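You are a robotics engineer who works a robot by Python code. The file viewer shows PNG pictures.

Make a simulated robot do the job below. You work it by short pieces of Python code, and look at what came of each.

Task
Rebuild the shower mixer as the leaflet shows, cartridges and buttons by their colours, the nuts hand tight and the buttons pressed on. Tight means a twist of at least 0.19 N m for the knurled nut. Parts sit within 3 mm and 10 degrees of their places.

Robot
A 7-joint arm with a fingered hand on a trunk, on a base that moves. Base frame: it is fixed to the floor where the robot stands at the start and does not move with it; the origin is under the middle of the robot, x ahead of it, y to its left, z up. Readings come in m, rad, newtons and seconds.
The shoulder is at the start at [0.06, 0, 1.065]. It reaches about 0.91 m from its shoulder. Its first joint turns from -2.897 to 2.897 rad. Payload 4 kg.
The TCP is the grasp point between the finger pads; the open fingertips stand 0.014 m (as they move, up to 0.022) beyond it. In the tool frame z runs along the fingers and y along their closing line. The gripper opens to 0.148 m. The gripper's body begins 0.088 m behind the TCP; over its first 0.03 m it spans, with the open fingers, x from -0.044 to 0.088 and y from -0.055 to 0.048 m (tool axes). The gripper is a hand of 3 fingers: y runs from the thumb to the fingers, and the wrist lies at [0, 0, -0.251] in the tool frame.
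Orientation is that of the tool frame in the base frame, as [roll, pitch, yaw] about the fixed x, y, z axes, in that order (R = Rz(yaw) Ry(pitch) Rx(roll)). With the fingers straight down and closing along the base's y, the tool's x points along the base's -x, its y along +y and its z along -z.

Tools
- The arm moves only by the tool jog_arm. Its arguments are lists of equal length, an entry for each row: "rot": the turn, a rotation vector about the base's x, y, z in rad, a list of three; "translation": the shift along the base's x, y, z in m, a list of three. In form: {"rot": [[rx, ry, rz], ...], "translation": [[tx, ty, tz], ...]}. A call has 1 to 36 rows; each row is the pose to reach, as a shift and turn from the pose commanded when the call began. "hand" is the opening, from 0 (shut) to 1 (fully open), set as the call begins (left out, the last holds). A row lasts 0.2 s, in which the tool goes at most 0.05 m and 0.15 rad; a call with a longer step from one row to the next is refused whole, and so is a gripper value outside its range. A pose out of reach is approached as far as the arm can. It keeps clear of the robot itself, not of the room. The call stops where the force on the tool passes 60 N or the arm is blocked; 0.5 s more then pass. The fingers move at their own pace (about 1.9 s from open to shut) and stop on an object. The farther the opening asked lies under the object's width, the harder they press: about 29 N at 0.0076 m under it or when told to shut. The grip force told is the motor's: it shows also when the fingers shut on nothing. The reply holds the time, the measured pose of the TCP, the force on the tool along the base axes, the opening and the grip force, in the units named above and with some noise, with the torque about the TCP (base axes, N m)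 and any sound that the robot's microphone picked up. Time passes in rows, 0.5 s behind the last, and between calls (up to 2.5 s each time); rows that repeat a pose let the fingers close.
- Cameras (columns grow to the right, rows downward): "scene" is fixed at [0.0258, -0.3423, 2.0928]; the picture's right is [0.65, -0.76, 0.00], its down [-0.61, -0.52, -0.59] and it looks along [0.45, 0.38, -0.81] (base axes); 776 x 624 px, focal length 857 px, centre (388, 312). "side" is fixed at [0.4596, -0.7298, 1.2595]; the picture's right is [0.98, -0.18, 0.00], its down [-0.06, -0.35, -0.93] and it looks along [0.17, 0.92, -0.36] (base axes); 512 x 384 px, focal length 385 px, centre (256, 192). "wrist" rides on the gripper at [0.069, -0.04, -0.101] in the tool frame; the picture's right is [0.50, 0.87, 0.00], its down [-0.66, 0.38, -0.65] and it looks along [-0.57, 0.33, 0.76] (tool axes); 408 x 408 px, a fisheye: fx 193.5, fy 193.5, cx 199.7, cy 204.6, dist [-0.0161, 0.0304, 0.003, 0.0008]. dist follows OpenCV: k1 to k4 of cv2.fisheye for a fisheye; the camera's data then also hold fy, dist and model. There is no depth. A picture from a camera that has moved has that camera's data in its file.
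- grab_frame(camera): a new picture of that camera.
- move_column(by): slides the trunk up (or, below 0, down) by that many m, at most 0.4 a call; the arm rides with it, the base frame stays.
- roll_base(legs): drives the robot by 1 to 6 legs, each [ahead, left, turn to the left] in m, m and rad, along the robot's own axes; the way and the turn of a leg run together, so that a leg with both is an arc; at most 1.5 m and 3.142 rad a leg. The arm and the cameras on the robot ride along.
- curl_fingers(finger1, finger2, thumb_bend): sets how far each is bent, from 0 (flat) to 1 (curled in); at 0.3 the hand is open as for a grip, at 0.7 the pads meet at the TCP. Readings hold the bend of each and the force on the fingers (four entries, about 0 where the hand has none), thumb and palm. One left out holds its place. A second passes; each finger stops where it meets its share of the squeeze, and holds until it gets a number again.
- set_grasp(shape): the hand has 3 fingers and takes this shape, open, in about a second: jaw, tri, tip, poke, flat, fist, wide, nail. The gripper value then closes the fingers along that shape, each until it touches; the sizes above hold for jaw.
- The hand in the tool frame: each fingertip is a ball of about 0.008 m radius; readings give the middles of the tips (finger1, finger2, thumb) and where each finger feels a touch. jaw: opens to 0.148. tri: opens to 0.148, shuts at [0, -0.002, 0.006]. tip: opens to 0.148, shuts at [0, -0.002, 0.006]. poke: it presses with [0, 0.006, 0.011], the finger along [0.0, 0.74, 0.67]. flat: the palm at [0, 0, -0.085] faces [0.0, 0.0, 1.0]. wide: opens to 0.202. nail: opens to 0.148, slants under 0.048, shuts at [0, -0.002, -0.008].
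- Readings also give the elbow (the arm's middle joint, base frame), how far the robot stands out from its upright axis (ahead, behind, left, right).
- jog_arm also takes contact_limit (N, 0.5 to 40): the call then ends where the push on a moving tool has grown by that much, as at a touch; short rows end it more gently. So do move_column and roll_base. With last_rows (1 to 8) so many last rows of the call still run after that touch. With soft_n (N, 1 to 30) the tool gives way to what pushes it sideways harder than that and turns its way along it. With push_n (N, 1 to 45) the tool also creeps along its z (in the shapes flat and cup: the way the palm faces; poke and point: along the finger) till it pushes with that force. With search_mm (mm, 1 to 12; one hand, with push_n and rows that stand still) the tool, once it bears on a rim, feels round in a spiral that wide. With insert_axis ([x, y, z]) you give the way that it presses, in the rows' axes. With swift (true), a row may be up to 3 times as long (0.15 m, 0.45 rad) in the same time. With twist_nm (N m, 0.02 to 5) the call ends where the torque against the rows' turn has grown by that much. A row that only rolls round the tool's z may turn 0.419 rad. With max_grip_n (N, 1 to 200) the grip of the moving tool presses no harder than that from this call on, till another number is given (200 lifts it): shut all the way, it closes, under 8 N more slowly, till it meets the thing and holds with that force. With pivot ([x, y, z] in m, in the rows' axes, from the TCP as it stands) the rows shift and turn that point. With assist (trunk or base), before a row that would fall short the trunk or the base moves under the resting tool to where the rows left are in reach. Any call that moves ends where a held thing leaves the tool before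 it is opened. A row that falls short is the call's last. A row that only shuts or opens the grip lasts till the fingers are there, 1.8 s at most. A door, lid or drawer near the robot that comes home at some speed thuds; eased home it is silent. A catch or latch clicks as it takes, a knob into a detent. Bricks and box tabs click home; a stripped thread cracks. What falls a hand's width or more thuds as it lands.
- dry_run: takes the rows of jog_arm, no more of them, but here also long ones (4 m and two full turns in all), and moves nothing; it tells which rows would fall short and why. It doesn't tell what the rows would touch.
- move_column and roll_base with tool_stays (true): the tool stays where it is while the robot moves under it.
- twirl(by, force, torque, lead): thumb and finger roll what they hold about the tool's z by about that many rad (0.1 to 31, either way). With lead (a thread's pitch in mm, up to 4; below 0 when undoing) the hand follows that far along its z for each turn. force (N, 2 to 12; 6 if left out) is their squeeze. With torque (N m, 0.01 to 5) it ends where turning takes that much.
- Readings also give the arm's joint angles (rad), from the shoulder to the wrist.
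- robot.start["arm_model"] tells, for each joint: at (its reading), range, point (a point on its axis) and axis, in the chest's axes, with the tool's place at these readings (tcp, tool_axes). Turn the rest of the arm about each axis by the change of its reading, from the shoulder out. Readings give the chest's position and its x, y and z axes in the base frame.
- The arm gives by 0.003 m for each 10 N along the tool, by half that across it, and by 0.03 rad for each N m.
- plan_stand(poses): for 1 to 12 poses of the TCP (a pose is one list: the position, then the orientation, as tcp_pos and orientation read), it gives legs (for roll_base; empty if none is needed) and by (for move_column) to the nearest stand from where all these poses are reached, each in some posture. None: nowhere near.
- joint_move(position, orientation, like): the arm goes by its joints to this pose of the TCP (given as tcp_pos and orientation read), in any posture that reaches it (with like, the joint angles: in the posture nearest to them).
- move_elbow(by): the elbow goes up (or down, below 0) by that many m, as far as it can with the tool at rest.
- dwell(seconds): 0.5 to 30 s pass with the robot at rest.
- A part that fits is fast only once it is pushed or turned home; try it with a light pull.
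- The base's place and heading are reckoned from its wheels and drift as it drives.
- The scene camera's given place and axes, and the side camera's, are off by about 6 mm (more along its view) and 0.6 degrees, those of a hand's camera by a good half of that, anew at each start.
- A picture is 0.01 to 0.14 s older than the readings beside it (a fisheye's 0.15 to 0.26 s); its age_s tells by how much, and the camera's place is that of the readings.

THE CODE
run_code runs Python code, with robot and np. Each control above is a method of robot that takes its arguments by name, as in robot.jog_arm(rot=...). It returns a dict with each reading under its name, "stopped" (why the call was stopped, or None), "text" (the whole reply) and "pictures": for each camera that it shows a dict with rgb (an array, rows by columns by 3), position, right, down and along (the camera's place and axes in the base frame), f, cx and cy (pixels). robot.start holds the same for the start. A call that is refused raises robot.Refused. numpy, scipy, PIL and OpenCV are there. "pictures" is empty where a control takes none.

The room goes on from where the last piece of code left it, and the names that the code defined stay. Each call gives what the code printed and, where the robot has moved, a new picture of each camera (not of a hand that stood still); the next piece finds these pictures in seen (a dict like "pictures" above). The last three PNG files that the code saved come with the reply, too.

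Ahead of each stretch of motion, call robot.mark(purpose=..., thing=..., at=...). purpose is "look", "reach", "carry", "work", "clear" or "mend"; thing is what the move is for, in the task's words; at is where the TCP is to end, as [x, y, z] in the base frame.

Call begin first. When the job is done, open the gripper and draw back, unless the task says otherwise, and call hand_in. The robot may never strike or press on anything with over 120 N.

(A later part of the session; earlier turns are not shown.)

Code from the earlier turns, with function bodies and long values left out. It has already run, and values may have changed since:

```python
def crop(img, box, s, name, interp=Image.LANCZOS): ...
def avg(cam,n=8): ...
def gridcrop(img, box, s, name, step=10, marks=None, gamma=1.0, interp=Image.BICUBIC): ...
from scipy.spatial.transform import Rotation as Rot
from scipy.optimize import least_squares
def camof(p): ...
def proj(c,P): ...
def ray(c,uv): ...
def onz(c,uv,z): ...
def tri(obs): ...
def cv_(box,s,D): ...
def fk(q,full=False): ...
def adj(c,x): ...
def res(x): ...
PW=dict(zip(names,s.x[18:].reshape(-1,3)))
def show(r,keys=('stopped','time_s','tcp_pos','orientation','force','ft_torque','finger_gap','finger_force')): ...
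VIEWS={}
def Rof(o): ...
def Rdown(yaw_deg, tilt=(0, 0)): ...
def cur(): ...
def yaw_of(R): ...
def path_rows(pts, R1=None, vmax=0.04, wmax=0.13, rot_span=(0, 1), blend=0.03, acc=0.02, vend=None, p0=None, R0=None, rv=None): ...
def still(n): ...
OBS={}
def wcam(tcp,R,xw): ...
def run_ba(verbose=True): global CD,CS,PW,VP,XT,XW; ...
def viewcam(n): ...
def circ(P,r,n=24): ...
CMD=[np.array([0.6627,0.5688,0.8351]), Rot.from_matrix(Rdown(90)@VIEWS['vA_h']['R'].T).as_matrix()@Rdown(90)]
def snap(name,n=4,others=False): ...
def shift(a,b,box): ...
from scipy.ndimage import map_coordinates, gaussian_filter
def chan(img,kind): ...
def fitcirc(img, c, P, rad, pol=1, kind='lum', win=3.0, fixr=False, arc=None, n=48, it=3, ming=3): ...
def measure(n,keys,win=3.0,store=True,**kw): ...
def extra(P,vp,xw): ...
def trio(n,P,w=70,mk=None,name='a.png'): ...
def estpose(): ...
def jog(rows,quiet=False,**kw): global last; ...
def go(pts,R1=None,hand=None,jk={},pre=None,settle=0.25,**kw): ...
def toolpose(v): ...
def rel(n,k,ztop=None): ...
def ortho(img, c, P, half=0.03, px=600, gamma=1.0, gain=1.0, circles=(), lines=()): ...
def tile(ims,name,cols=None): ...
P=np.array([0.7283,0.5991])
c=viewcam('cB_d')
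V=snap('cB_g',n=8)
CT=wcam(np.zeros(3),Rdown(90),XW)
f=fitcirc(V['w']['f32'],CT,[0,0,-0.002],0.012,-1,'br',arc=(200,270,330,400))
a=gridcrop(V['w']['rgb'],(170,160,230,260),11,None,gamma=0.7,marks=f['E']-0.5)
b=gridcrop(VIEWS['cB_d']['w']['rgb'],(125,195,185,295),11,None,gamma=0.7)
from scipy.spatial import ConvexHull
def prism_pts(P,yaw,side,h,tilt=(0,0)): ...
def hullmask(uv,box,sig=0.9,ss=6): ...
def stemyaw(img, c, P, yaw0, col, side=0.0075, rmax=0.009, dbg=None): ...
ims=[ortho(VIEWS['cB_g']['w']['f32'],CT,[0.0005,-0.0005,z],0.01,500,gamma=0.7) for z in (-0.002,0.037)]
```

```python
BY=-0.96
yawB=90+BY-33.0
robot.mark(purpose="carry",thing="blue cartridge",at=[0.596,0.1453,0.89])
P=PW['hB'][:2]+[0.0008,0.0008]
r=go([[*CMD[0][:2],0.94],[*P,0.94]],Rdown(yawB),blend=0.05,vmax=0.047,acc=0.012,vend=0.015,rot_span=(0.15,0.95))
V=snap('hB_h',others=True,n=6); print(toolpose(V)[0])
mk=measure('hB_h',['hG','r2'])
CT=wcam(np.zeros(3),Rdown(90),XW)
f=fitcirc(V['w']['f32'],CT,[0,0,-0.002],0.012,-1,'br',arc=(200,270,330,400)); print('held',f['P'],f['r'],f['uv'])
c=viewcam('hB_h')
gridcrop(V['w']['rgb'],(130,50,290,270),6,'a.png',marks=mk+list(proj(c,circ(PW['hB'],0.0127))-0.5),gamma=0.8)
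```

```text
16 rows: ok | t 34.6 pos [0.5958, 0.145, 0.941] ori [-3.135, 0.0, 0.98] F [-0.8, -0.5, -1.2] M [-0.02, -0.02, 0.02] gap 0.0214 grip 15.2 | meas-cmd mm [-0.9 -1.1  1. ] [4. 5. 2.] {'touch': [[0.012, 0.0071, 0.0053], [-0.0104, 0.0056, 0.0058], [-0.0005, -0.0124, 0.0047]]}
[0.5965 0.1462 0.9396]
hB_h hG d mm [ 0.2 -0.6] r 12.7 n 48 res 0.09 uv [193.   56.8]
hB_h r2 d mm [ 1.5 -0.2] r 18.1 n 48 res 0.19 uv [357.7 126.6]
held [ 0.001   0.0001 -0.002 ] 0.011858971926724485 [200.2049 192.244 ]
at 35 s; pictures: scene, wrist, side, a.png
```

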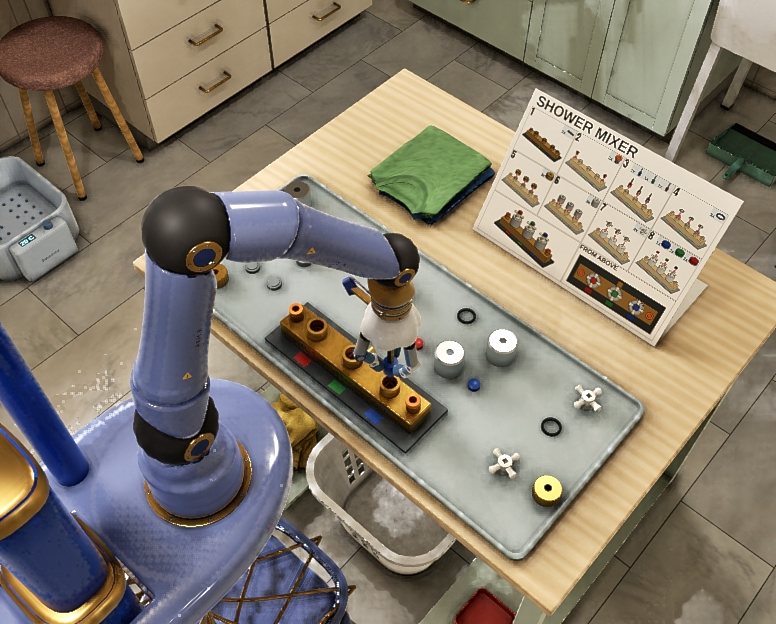

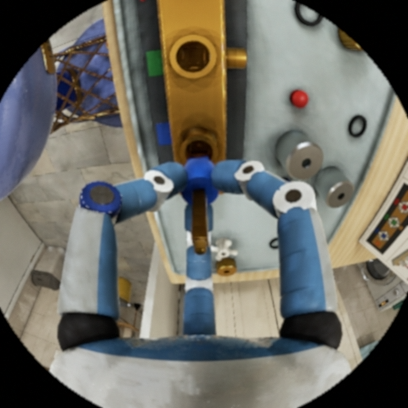

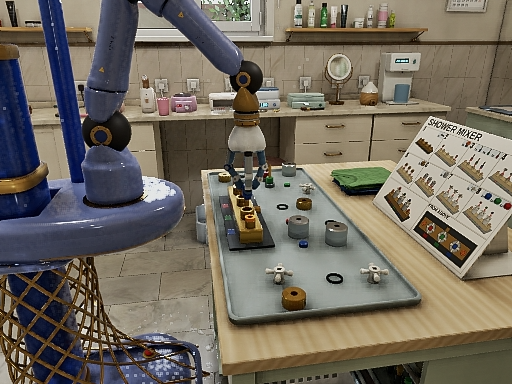

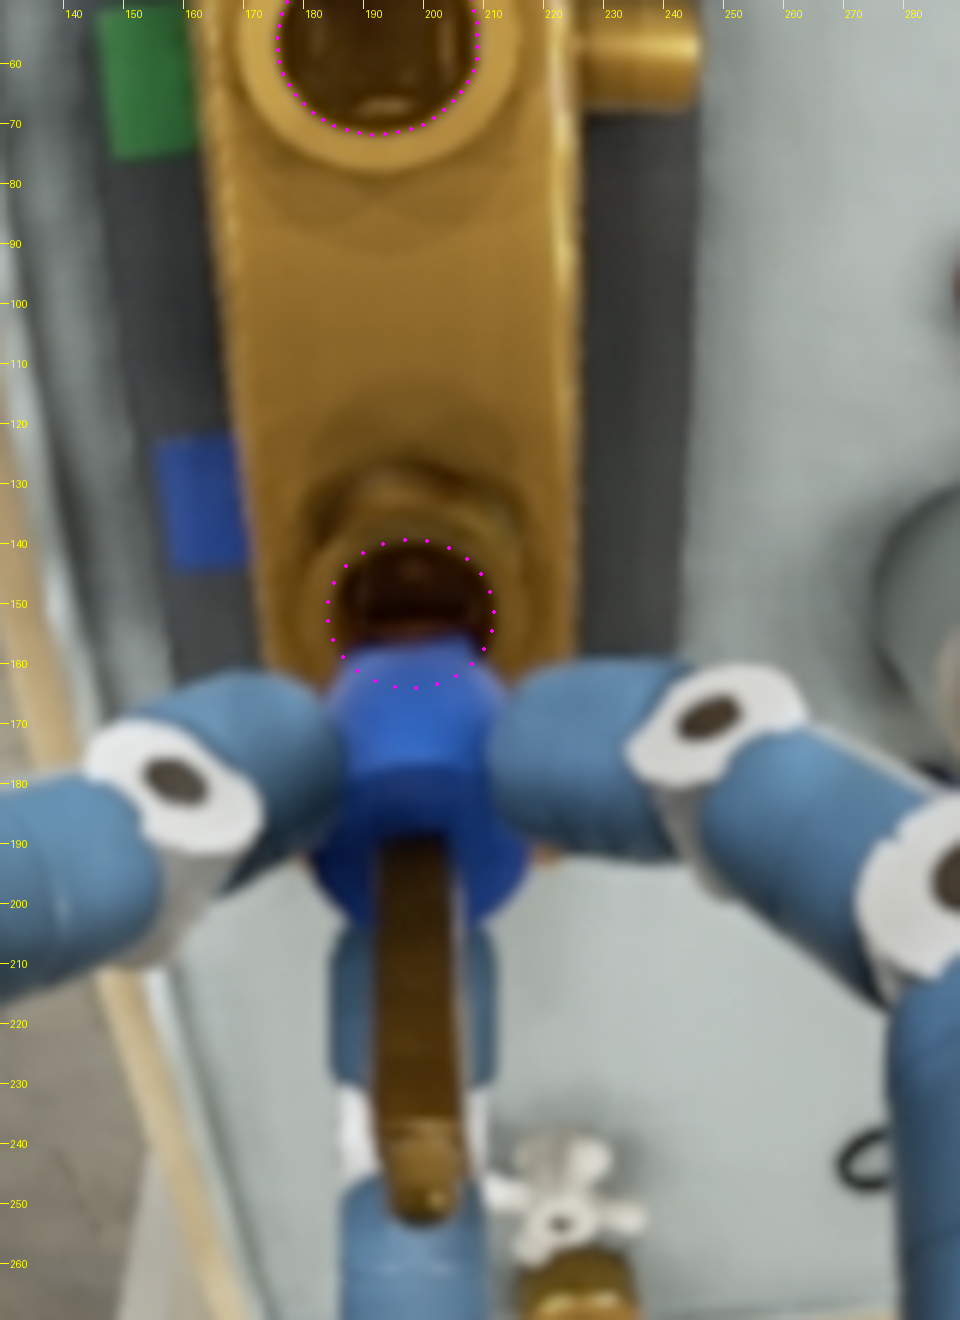

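```python
def fitline(img,c,P,az,half,kind,pol=1,win=2.5,n=15):
    # level edge through P running along azimuth az; pol=+1: brighter on its left (az+90)
    G=chan(img,kind); d=np.array([np.cos(np.radians(az)),np.sin(np.radians(az)),0]); nn=np.array([-d[1],d[0],0])
    ts=np.linspace(-half,half,n); s=np.arange(-win,win,0.05)/1000; out=[]
    for t in ts:
        def samp(o):
            X=proj(c,P+t*d+(s+o)[:,None]*nn)-0.5; return map_coordinates(G,[X[:,1],X[:,0]],order=3)
        g=pol*(samp(0.0005)-samp(-0.0005)); out.append(s[g.argmax()])
    k=np.polyfit(ts,out,1); return az+np.degrees(np.arctan(k[0])),k[1],np.std(out-np.polyval(k,ts))
V=VIEWS['hB_h']; 
mk=measure('hB_h',['hB'],arc=(5,170))
f=fitcirc(V['w']['f32'],viewcam('hB_h'),PW['hB'],0.0127,1,'r',arc=(-5,175),fixr=True); print(f['P']-PW['hB']); OBS['hB_h']['hB']=f['uv']
def localize(n,keys=None):
    # the tool's pose from this picture's landmarks, with the readings as a weak prior
    t0,R0=toolpose(VIEWS[n]); ks=keys or list(OBS[n])
    def res(x):
        c=wcam(t0+x[:3],Rot.from_rotvec(x[3:]).as_matrix()@R0,XW)
        return np.r_[((proj(c,np.array([PW[k] for k in ks]))-np.array([OBS[n][k] for k in ks]))/0.35).ravel(),x[:3]/0.0009,x[3:]/0.002]
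    s=least_squares(res,np.zeros(6),x_scale=1e-3,loss='soft_l1'); VP[n]=(t0+s.x[:3],Rot.from_rotvec(s.x[3:]).as_matrix()@R0)
    print(n,'tcp',VP[n][0],'minus cmd mm',np.round((VP[n][0]-VIEWS[n]['cmd'][0])*1000,1),'yaw',round(yaw_of(VP[n][1]),2),'tilt',np.round(VP[n][1][:2,2]*1000,1),'res',np.round(s.fun[:-6]*0.35,1))
    return VP[n]
t,R=localize('hB_h'); c=viewcam('hB_h')
Pf=t+R@[0,0,0.0345]
print(fitline(V['w']['f32'],c,Pf+[0,0.0077,0],2,0.0055,'br',pol=-1))
tile([ortho(V['w']['f32'],c,Pf,0.016,600,gamma=0.7),ortho(V['w']['f32'],c,PW['hG'],0.016,600,gamma=0.6,gain=1.8)],'a.png')
print(PW['hB']-Pf)
```

```text
hB_h hB d mm [ 0.5 -0.3] r 12.6 n 22 res 0.01 uv [199. 153.]
[ 0.0004 -0.0004  0.    ]
hB_h tcp [0.5963 0.1466 0.9394] minus cmd mm [-0.4  0.5 -0.6] yaw 56.11 tilt [-6.2  3.8] res [ 0.1 -0.2 -0.3  0.  -0.1  0.1]
(np.float64(3.679327032995928), np.float64(0.0005866666666666557), np.float64(0.00011510950617867459))
[-0.0002 -0.0014 -0.0279]
at 35 s; pictures: a.png
```

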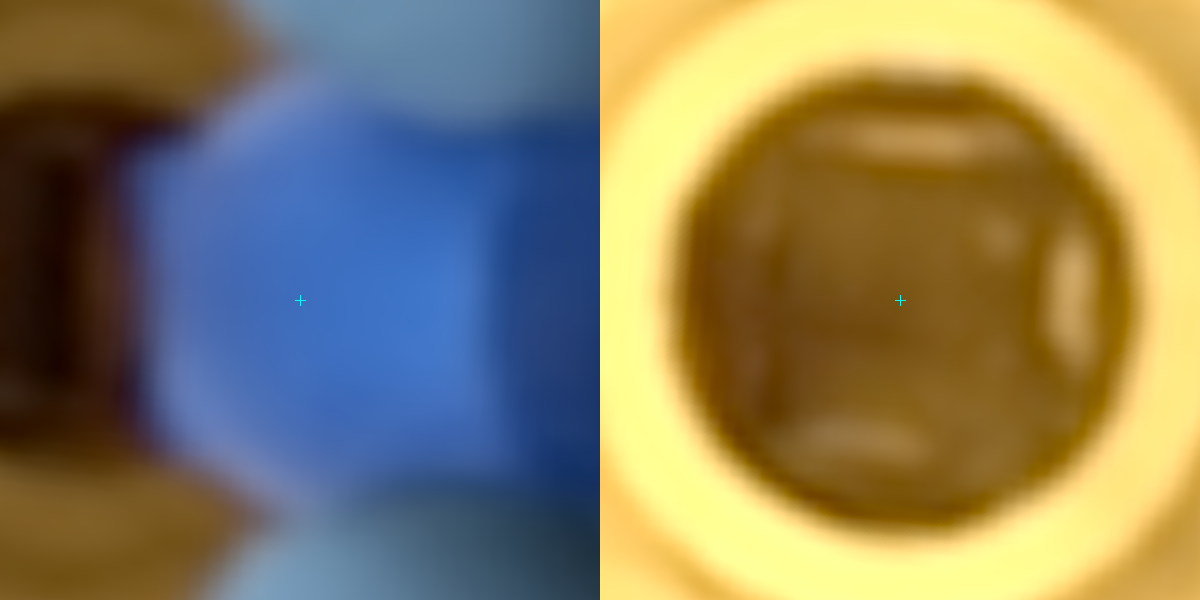

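```python
yawB-=4.0
r=go([[0.5965,0.1451,0.918],[0.5965,0.1451,0.885]],Rdown(yawB),vmax=0.005,acc=0.005,vend=0.003,blend=0.01,settle=0,rot_span=(0,0.4),jk=dict(contact_limit=5))
V=snap('hB_in',others=True); print(toolpose(V)[0],CMD[0])
measure('hB_in',['hG','r2']); localize('hB_in')
f=fitcirc(V['w']['f32'],CT,[0,0,-0.002],0.012,-1,'br',arc=(200,270,330,400)); print('held',f['P'],f['r'],f['uv'])
trio('hB_in',PW['hB']+[0,0,0.01])
```

```text
12 rows: stopped in row 12: the force on the tool changed by as much  | t 37.5 pos [0.5962, 0.1451, 0.8892] ori [-3.14, 0.003, 0.905] F [0.2, 0.4, 0.4] M [0.02, 0.0, 0.0] gap 0.0218 grip 16.1 | meas-cmd mm [-0.3  0.   0.8] [-1.  3. -3.] {'touch': [[0.0119, 0.0055, 0.005], [-0.0099, 0.0063, 0.0047], [0.0003, -0.0124, 0.0049]]}
[0.5963 0.1448 0.8883] [0.5965 0.1451 0.8884]
hB_in hG d mm [0.4 0.1] r 12.8 n 48 res 0.08 uv [177.9  49.7]
hB_in r2 d mm [0.2 0.5] r 18.4 n 48 res 0.3 uv [384.7 126.9]
hB_in tcp [0.5959 0.1447 0.8884] minus cmd mm [-0.6 -0.4 -0. ] yaw 51.91 tilt [-3.3 -1.9] res [-0.  -0.  -0.   0.1]
held [ 0.0004  0.     -0.002 ] 0.01247368341447822 [199.3351 191.9734]
at 38 s; pictures: scene, wrist, side, a.png
```

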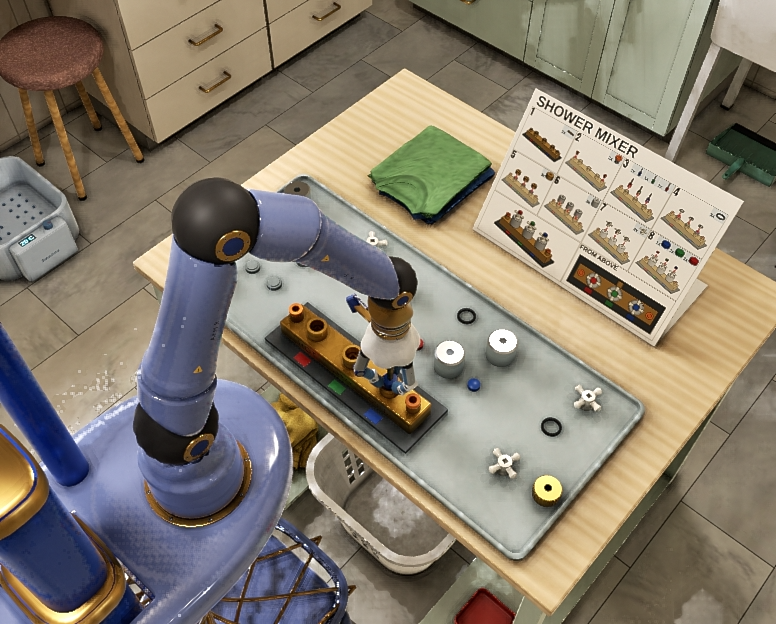

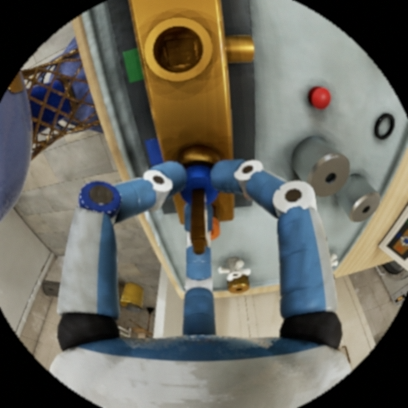

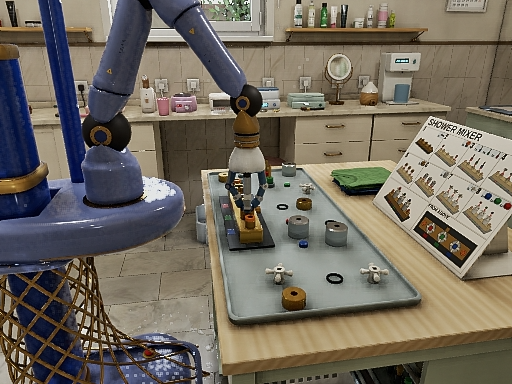

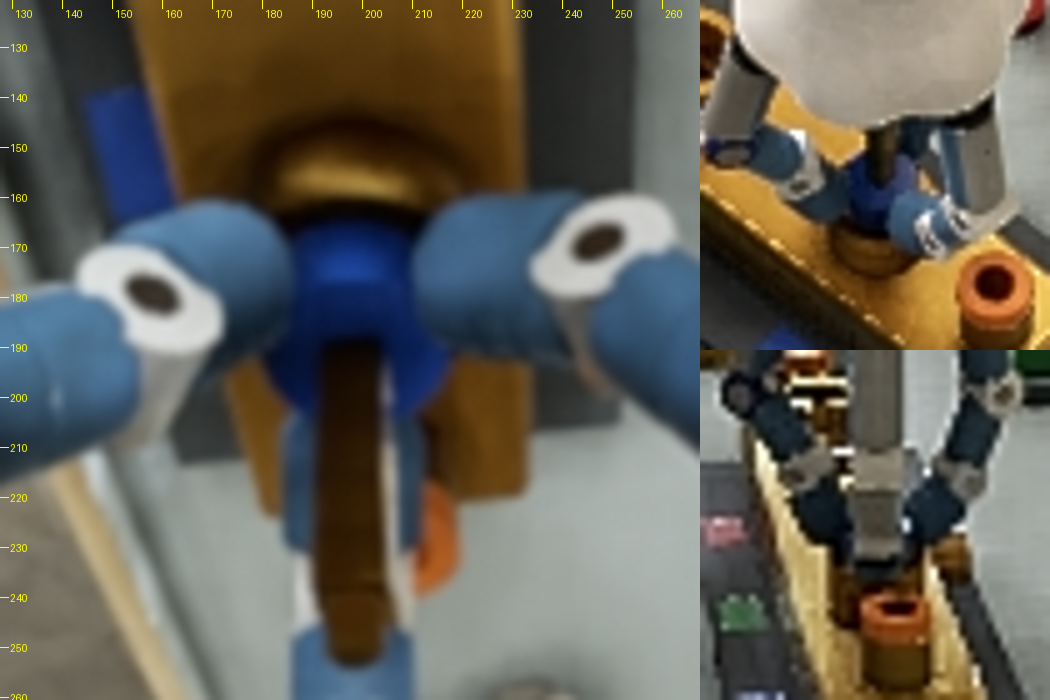

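```python
robot.mark(purpose="reach",thing="green cartridge",at=[0.7275,0.480,0.844])
P=np.array([0.7278,0.4803])
r=go([[*CMD[0][:2],0.975],[*P,0.935],[*P,0.8455]],Rdown(80),hand=0.255,pre=[[0,0,0.0],[0,0,0.002]],blend=0.035,vmax=0.047,acc=0.014,vend=0.01,rot_span=(0.2,0.8))
V=snap('cG_d',others=True,n=6); print(toolpose(V)[0])
f=fitcirc(V['w']['f32'],CT,[0,0,-0.002],0.012,-1,'gr',arc=(170,275,325,420)); print('held',f['P'],f['r'],f['uv'])
c=viewcam('cG_d')
trio('cG_d',PW['cG']+[0,0,0.012],mk=list(f['E']-0.5))
```

```text
17 rows: ok | t 42.2 pos [0.7278, 0.4799, 0.847] ori [-3.139, 0.003, 1.396] F [-1.2, 0.7, -1.0] M [0.01, 0.01, 0.02] gap 0.0392 grip 0.0 | meas-cmd mm [ 0.  -0.4  1.5] [-3.  3. -0.] {}
[0.7283 0.4797 0.8459]
held [-0.002   0.0018 -0.002 ] 0.011864919278257257 [197.4561 188.5393]
at 42 s; pictures: scene, wrist, side, a.png
```

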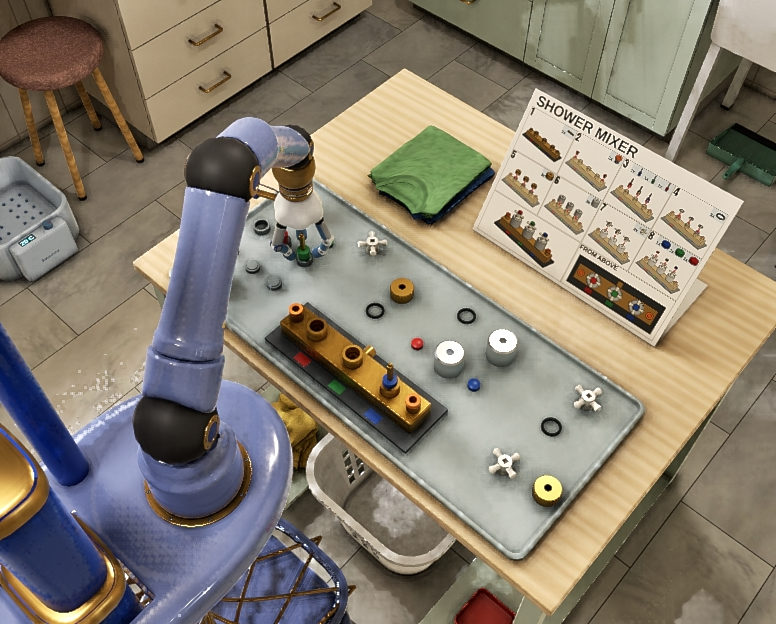

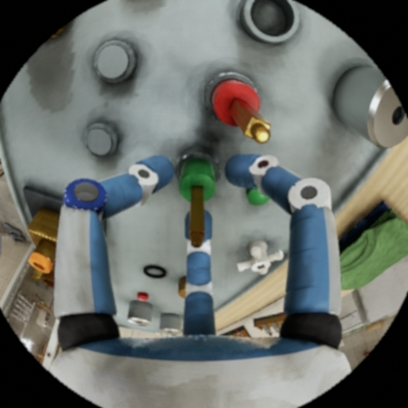

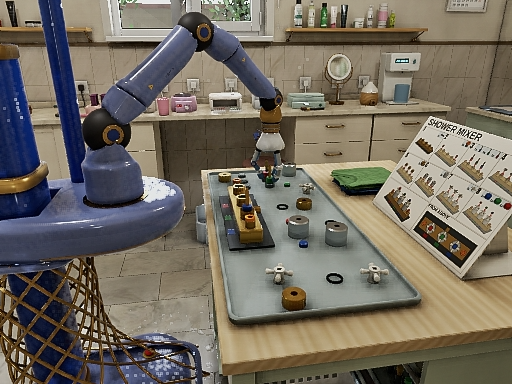

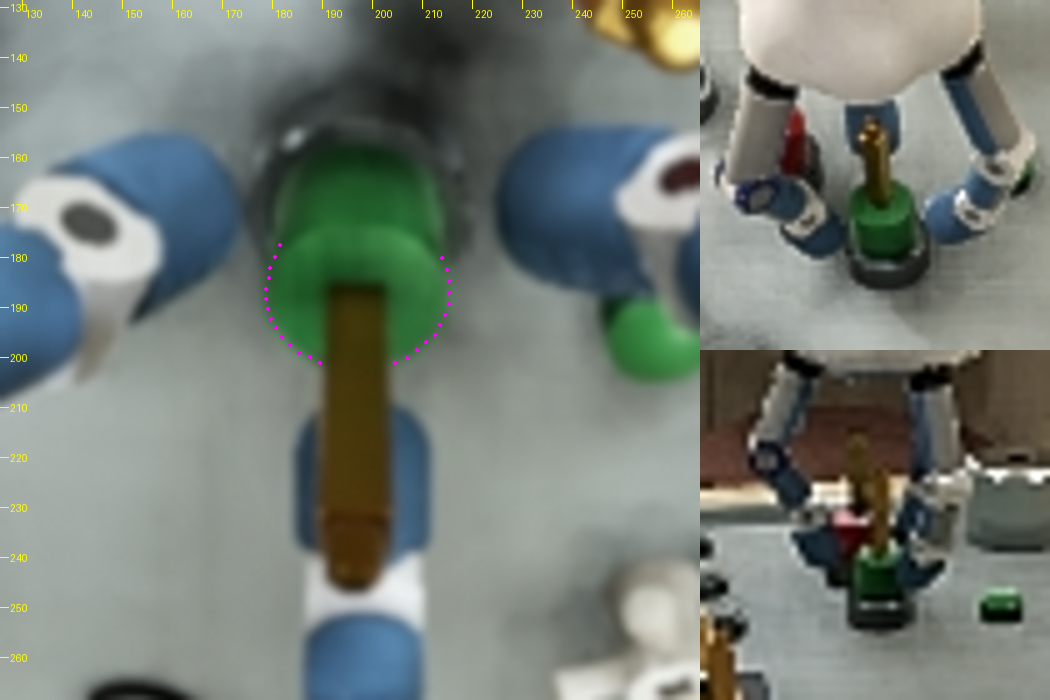

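```python
r=jog(dict(translation=[[-0.0007,-0.0003,-0.003]],rot=[[0,0,0]]))
r=jog(still(1),hand=0.0,max_grip_n=16)
V=snap('cG_g',n=6); print(toolpose(V)[0])
f=fitcirc(V['w']['f32'],CT,[0,0,-0.002],0.012,-1,'gr',arc=(200,270,330,400)); print('held',f['P'],f['r'],f['uv'])
print(fitline(V['w']['f32'],CT,f['P']+0.00375*np.array([-0.5,0.866,0]),30,0.0025,'gr',pol=1))
V=VIEWS['cG_d']; c=viewcam('cG_d')
fr=fitcirc(V['w']['f32'],c,PW['cR'],0.012,-1,'rg'); print(fr['P'],fr['r'])
tile([ortho(V['w']['f32'],c,np.r_[PW['cR'][:2],z],0.014,500,gamma=0.7) for z in (0.841,0.880)]+[ortho(VIEWS['cG_g']['w']['f32'],CT,[0,0,z],0.014,500,gamma=0.7) for z in (-0.002,0.037)],'a.png',2)
```

```text
1 rows: ok | t 42.9 pos [0.7266, 0.4808, 0.8442] ori [-3.139, 0.003, 1.395] F [-0.5, -0.5, 0.4] M [-0.01, -0.02, 0.02] gap 0.0392 grip 0.1 | meas-cmd mm [-0.5  0.8  1.7] [-3.  3. -1.] {}
1 rows: ok | t 44.2 pos [0.7267, 0.4808, 0.8444] ori [-3.139, 0.003, 1.396] F [-0.2, 0.0, 0.3] M [0.0, 0.0, 0.0] gap 0.0219 grip 11.2 | meas-cmd mm [-0.4  0.8  1.9] [-3.  3. -0.] {'mean force': [0.12, -0.13, 0.38], 'touch': [[0.01, 0.0056, 0.0058], [-0.0114, 0.0056, 0.0056], [-0.0016, -0.0121, 0.0061]]}
[0.7266 0.4801 0.8434]
held [-0.0008  0.0005 -0.002 ] 0.011916220532374695 [198.0829 190.7882]
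(np.float64(28.396137228845078), np.float64(-0.000686666666666673), np.float64(4.422166387140516e-05))
[0.7282 0.5391 0.841 ] 0.012352519580067046
at 44 s; pictures: scene, wrist, side, a.png
```

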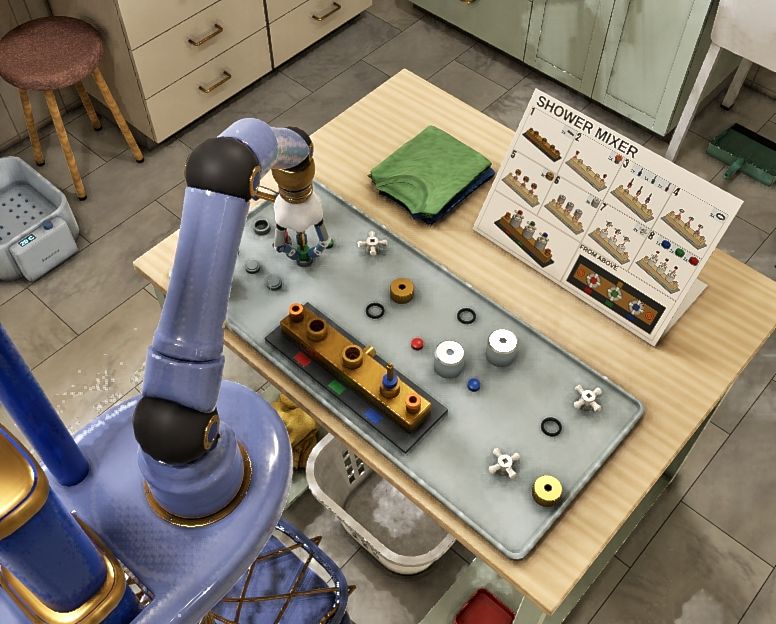

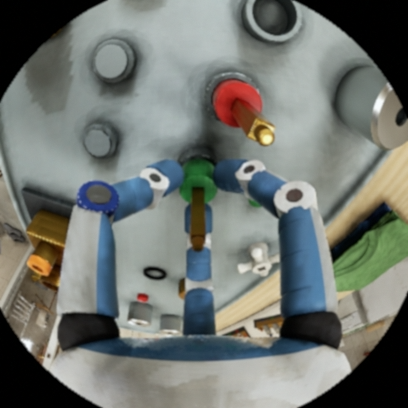

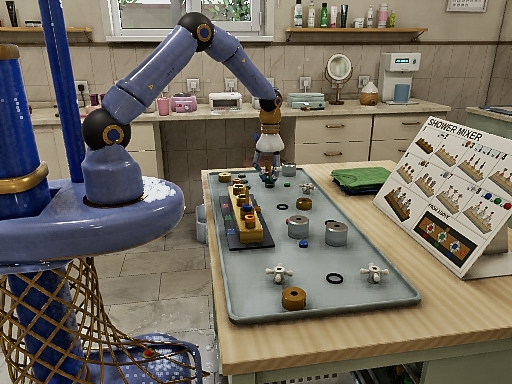

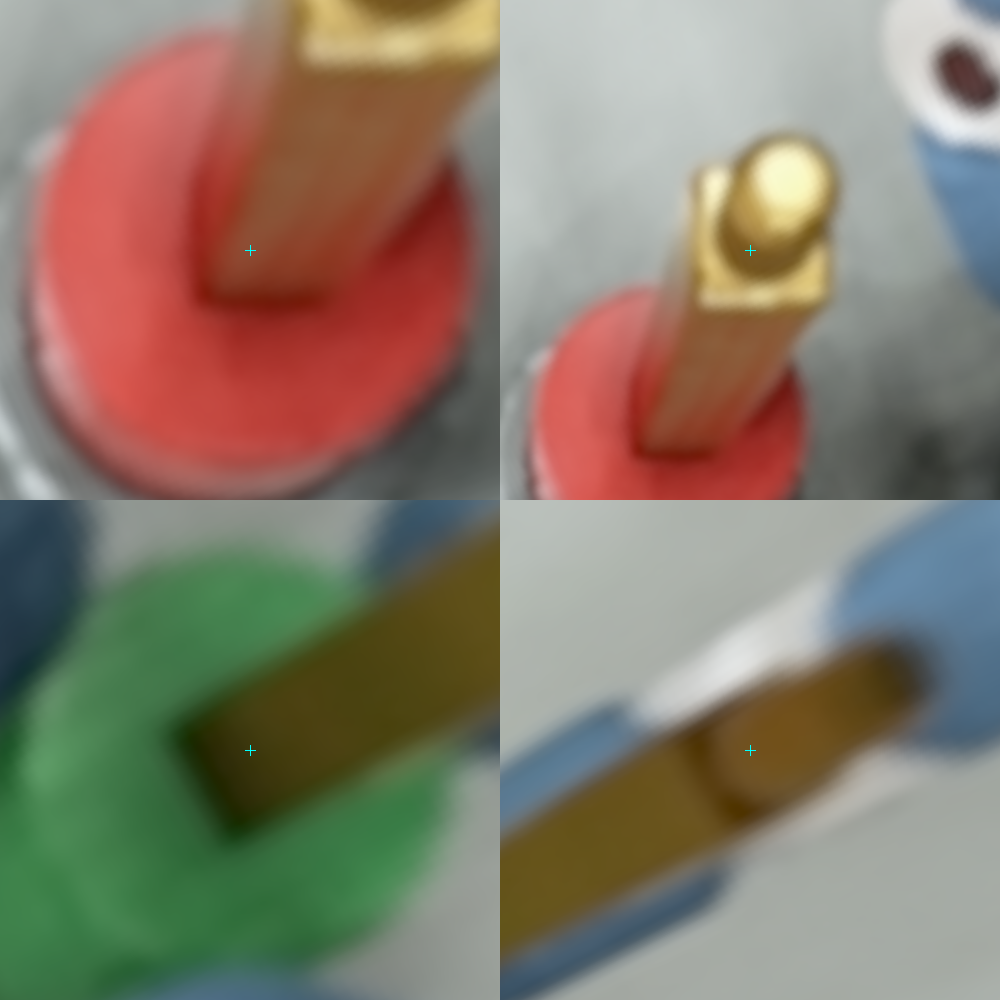

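```python
yawG=60.0
robot.mark(purpose="carry",thing="green cartridge",at=[0.5974,0.2307,0.89])
P=PW['hG'][:2]+[0.0006,0.0]
r=go([[*CMD[0][:2],0.935],[*P,0.938]],Rdown(yawG),blend=0.05,vmax=0.045,acc=0.012,vend=0.015,rot_span=(0.2,0.95))
V=snap('hG_h',others=True,n=6); print(toolpose(V)[0])
mk=measure('hG_h',['hR','r1','nB'])
f=fitcirc(V['w']['f32'],viewcam('hG_h'),PW['hG'],0.0127,1,'r',arc=(0,180),fixr=True); print(f['P']-PW['hG']); OBS['hG_h']['hG']=f['uv']
t,R=localize('hG_h'); c=viewcam('hG_h')
Pf=t+R@[0,0,0.036]
print(fitline(V['w']['f32'],c,Pf+[0,0.008,0],0,0.0055,'gr',pol=-1))
f=fitcirc(V['w']['f32'],CT,[0,0,-0.003],0.012,-1,'gr',arc=(200,270,330,400)); print('held',f['P'],f['r'],f['uv'])
print(PW['hG']-Pf)
tile([ortho(V['w']['f32'],c,Pf,0.016,600,gamma=0.7),gridcrop(V['w']['rgb'],(150,120,250,260),5,None,gamma=0.8)],'a.png')
```

```text
12 rows: ok | t 47.2 pos [0.5977, 0.2305, 0.9398] ori [-3.136, 0.002, 1.045] F [1.3, 0.2, -1.5] M [0.0, 0.02, 0.01] gap 0.0214 grip 10.9 | meas-cmd mm [-0.3 -0.2  1.8] [ 1.  6. -2.] {'touch': [[0.011, 0.0065, 0.0052], [-0.0108, 0.006, 0.0061], [-0.0003, -0.0122, 0.0047]]}
[0.5975 0.2307 0.9383]
hG_h hR d mm [ 0.5 -0.2] r 12.7 n 48 res 0.09 uv [201.4  55.1]
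hG_h r1 d mm [ 0.6 -0. ] r 17.8 n 48 res 0.15 uv [306.7  88.2]
hG_h nB d mm [ 0.5 -0. ] r 5.7 n 48 res 0.09 uv [353.3 110.8]
[ 0.0001 -0.0002  0.    ]
hG_h tcp [0.5972 0.2309 0.9382] minus cmd mm [-0.8  0.2  0.2] yaw 60.02 tilt [-7.4  0.7] res [-0.2 -0.1 -0.1  0.1  0.   0.1  0.2 -0. ]
(np.float64(-3.2908836860672817), np.float64(0.00030666666666665665), np.float64(0.00014895735514164278))
held [ 0.0012 -0.0011 -0.003 ] 0.011411232822884669 [199.4108 192.7164]
[ 0.0005 -0.0002 -0.0252]
at 47 s; pictures: scene, wrist, side, a.png
```

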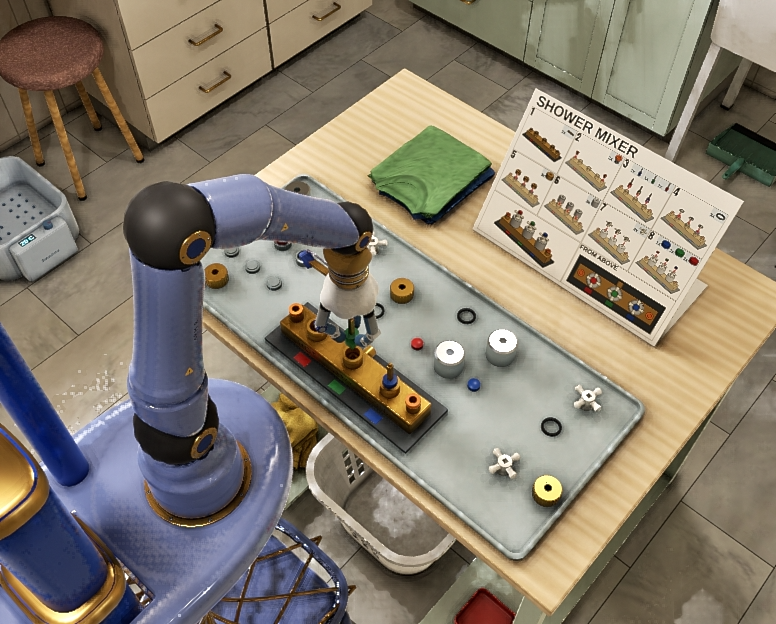

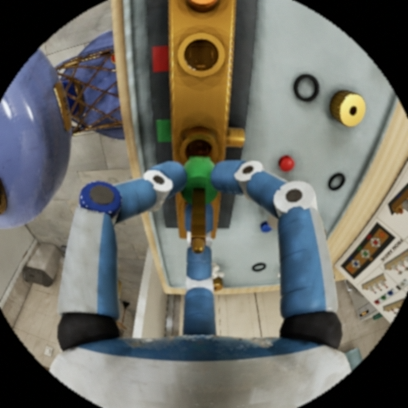

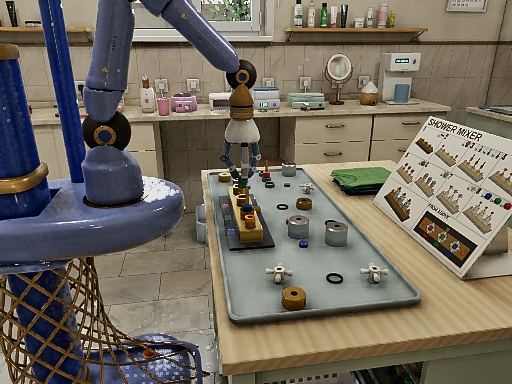

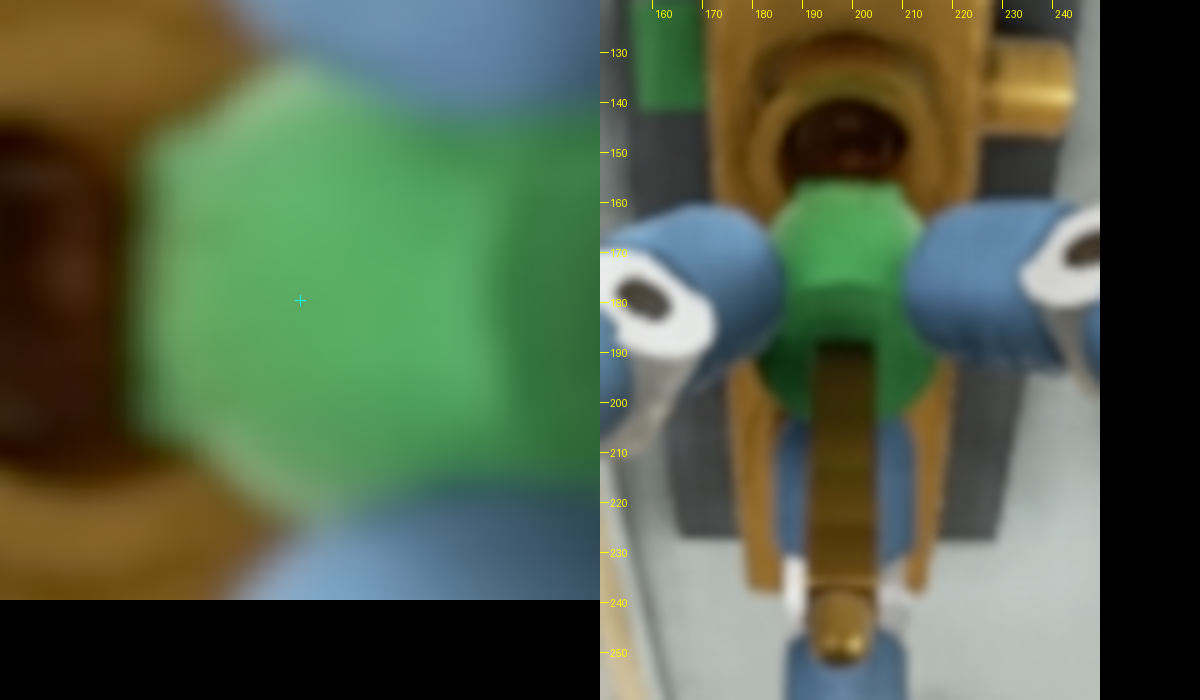

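```python
yawG+=1.5
r=go([[0.5979,0.2305,0.918],[0.5979,0.2305,0.885]],Rdown(yawG),vmax=0.005,acc=0.005,vend=0.003,blend=0.01,settle=0,rot_span=(0,0.4),jk=dict(contact_limit=5))
V=snap('hG_in',others=True); print(toolpose(V)[0],CMD[0])
measure('hG_in',['hR','r1','nB']); localize('hG_in')
f=fitcirc(V['w']['f32'],CT,[0,0,-0.002],0.012,-1,'gr',arc=(200,270,330,400)); print('held',f['P'],f['r'],f['uv'])
trio('hG_in',PW['hG']+[0,0,0.01])
```

```text
12 rows: stopped in row 12: the force on the tool changed by as much  | t 50.3 pos [0.5968, 0.2303, 0.8907] ori [-3.138, -0.004, 1.07] F [-1.0, 0.1, 1.1] M [0.0, 0.01, 0.01] gap 0.0221 grip 13.7 | meas-cmd mm [-1.1 -0.2  0.8] [ 5.  1. -3.] {'touch': [[0.011, 0.0068, 0.0046], [-0.011, 0.0063, 0.006], [-0.0004, -0.0121, 0.0055]]}
[0.597  0.2306 0.8894] [0.5979 0.2305 0.8899]
hG_in hR d mm [-0.   0.9] r 12.8 n 48 res 0.08 uv [205.7  48.5]
hG_in r1 d mm [0.6 1.4] r 18.1 n 48 res 0.21 uv [329.2  98.1]
hG_in nB d mm [0.7 1.4] r 5.9 n 48 res 0.06 uv [379.2 127.3]
hG_in tcp [0.5969 0.2297 0.8891] minus cmd mm [-1.  -0.8 -0.8] yaw 61.26 tilt [-2.2  4.7] res [ 0.1 -0.1 -0.2  0.1 -0.1  0.1]
held [ 0.0007  0.0001 -0.002 ] 0.01186666053185228 [199.8251 192.051 ]
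at 50 s; pictures: scene, wrist, side, a.png
```

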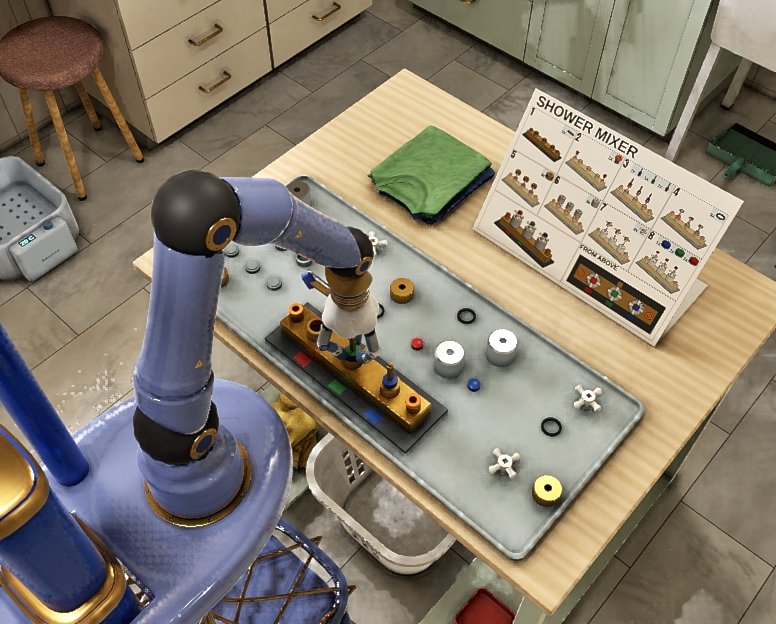

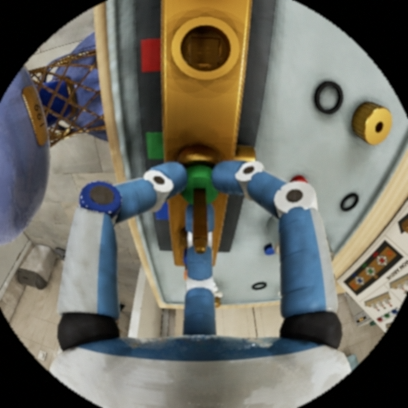

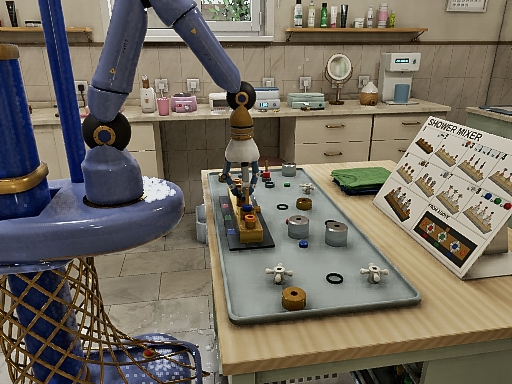

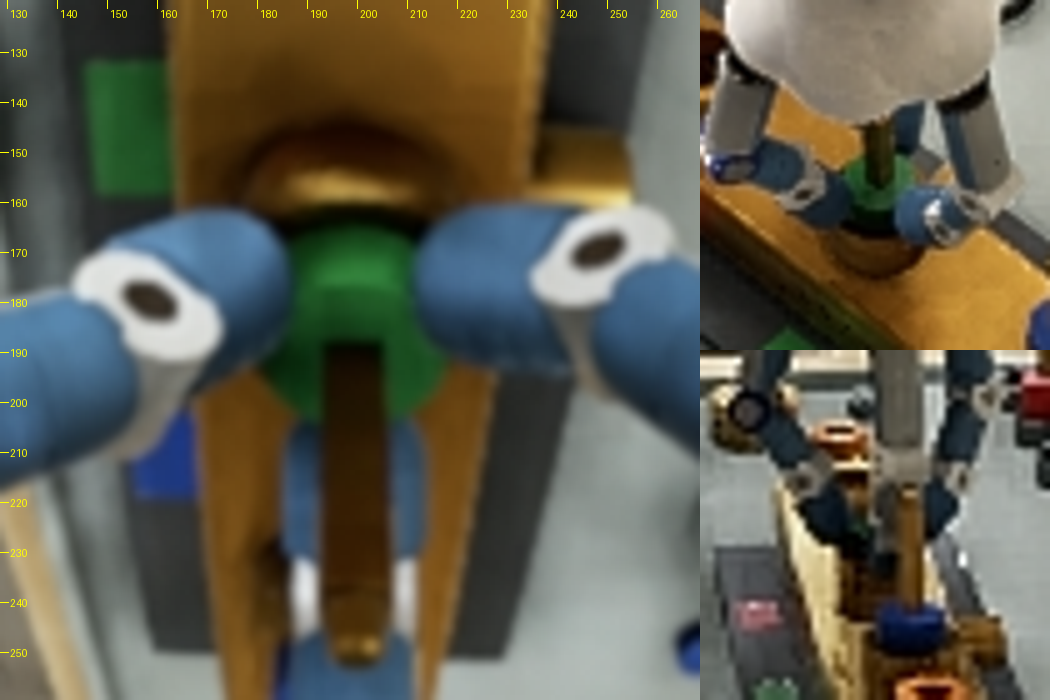

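```python
robot.mark(purpose="reach",thing="red cartridge",at=[0.7282,0.5391,0.843])
P=np.array([0.7282,0.5393])
r=go([[*CMD[0][:2],0.975],[*P,0.935],[*P,0.8432]],Rdown(62),hand=0.255,pre=[[0,0,0.0],[0,0,0.002]],blend=0.035,vmax=0.047,acc=0.014,vend=0.01,rot_span=(0.2,0.8))
V=snap('cR_d',others=True,n=6); print(toolpose(V)[0])
f=fitcirc(V['w']['f32'],CT,[0,0,-0.002],0.012,-1,'rg',arc=(170,275,325,420)); print('held',f['P'],f['r'],f['uv'])
trio('cR_d',PW['cR']+[0,0,0.012],mk=list(f['E']-0.5))
```

```text
17 rows: ok | t 54.8 pos [0.7278, 0.5396, 0.844] ori [-3.14, 0.002, 1.081] F [-0.6, 0.2, 0.1] M [0.02, 0.02, 0.0] gap 0.0391 grip 0.1 | meas-cmd mm [-0.4  0.3  0.8] [-1.  2. -1.] {}
[0.7286 0.539  0.843 ]
held [-0.001  -0.0001 -0.002 ] 0.012293705974930616 [197.3612 191.2424]
at 55 s; pictures: scene, wrist, side, a.png
```

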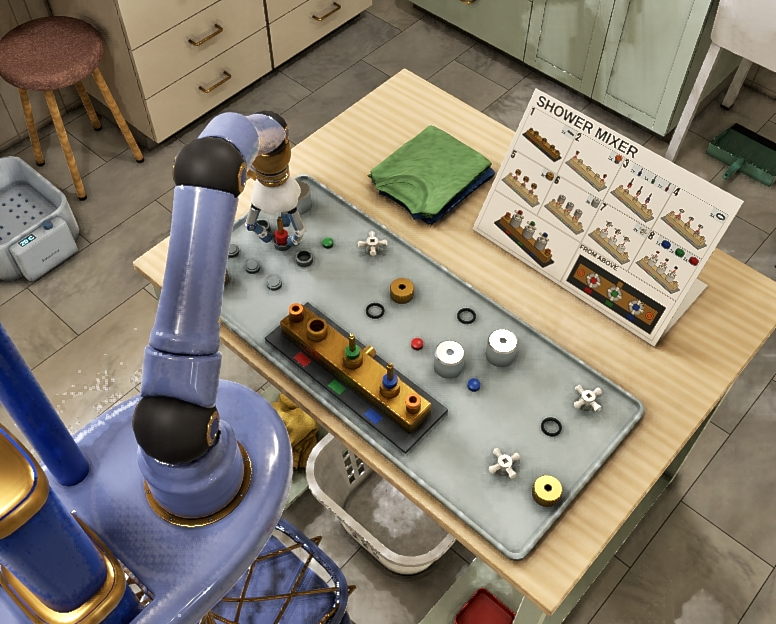

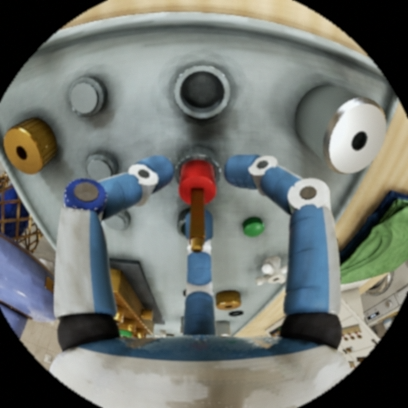

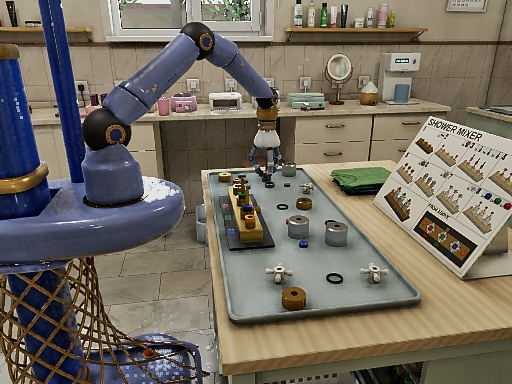

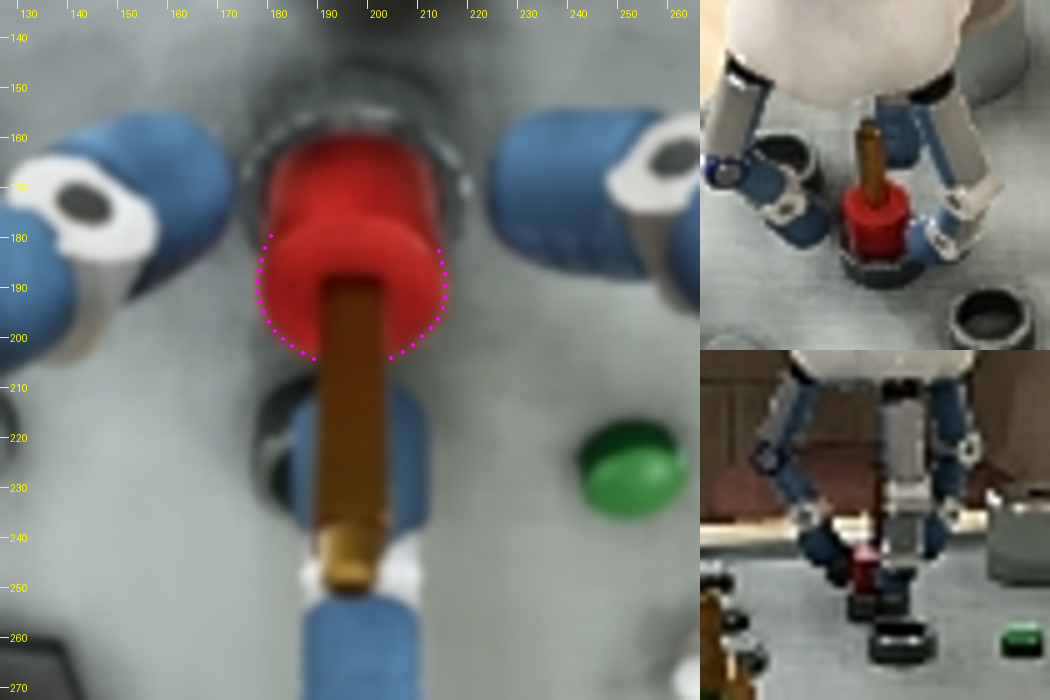

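```python
r=jog(dict(translation=[[-0.0008,-0.0002,0]],rot=[[0,0,0]]),hand=0.0,max_grip_n=16)
assert 0.018<r['finger_gap']<0.026
yawR=59.7
robot.mark(purpose="carry",thing="red cartridge",at=[0.5986,0.3158,0.89])
P=PW['hR'][:2]+[0.0007,0.0002]
r=go([[*CMD[0][:2],0.935],[*P,0.938]],Rdown(yawR),blend=0.05,vmax=0.045,acc=0.012,vend=0.013,rot_span=(0.2,0.95))
V=snap('hR_h',others=True,n=6); print(toolpose(V)[0])
mk=measure('hR_h',['r1','nB'])
f=fitcirc(V['w']['f32'],viewcam('hR_h'),PW['hR'],0.0127,1,'r',arc=(0,180),fixr=True); print(f['P']-PW['hR']); OBS['hR_h']['hR']=f['uv']
t,R=localize('hR_h'); c=viewcam('hR_h')
Pf=t+R@[0,0,0.0355]
print(fitline(V['w']['f32'],c,Pf+[0,0.008,0],0,0.0055,'r',pol=-1))
print(PW['hR']-Pf)
tile([ortho(V['w']['f32'],c,Pf,0.016,600,gamma=0.7),gridcrop(V['w']['rgb'],(150,120,250,260),5,None,gamma=0.8)],'a.png')
```

```text
1 rows: ok | t 56.1 pos [0.7267, 0.5394, 0.8426] ori [3.141, 0.0, 1.081] F [-0.4, 1.0, -0.5] M [0.01, 0.0, -0.01] gap 0.0236 grip 11.5 | meas-cmd mm [-0.7  0.3 -0.6] [-0. -1. -1.] {'touch': [[0.0102, 0.0059, 0.005], [-0.0112, 0.0046, 0.0066], [-0.0012, -0.013, 0.0053]]}
12 rows: ok | t 58.9 pos [0.5987, 0.3167, 0.938] ori [-3.141, 0.003, 1.041] F [0.5, -0.1, -0.7] M [-0.01, 0.03, -0.04] gap 0.0162 grip 15.9 | meas-cmd mm [-0.6  0.7  0. ] [-2.  2. -1.] {'touch': [[0.0058, 0.0013, 0.0019], [-0.0013, 0.0008, 0.0033], [0.0026, -0.0065, 0.0028]]}
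[0.5987 0.3168 0.9373]
hR_h r1 d mm [-1.  1.] r 17.7 n 48 res 0.19 uv [291.9 148.3]
hR_h nB d mm [-1.2  0.7] r 5.7 n 48 res 0.08 uv [332.5 166.6]
[-0.0006  0.0007  0.    ]
hR_h tcp [0.5993 0.3163 0.9378] minus cmd mm [-0.1  0.3 -0.2] yaw 59.65 tilt [-1.3 -2.6] res [ 0.   0.2  0.1 -0.   0.   0. ]
(np.float64(-15.581853252217366), np.float64(-0.0004466666666666738), np.float64(0.0018304846374489147))
[-0.0006 -0.0004 -0.0253]
at 59 s; pictures: scene, wrist, side, a.png
```

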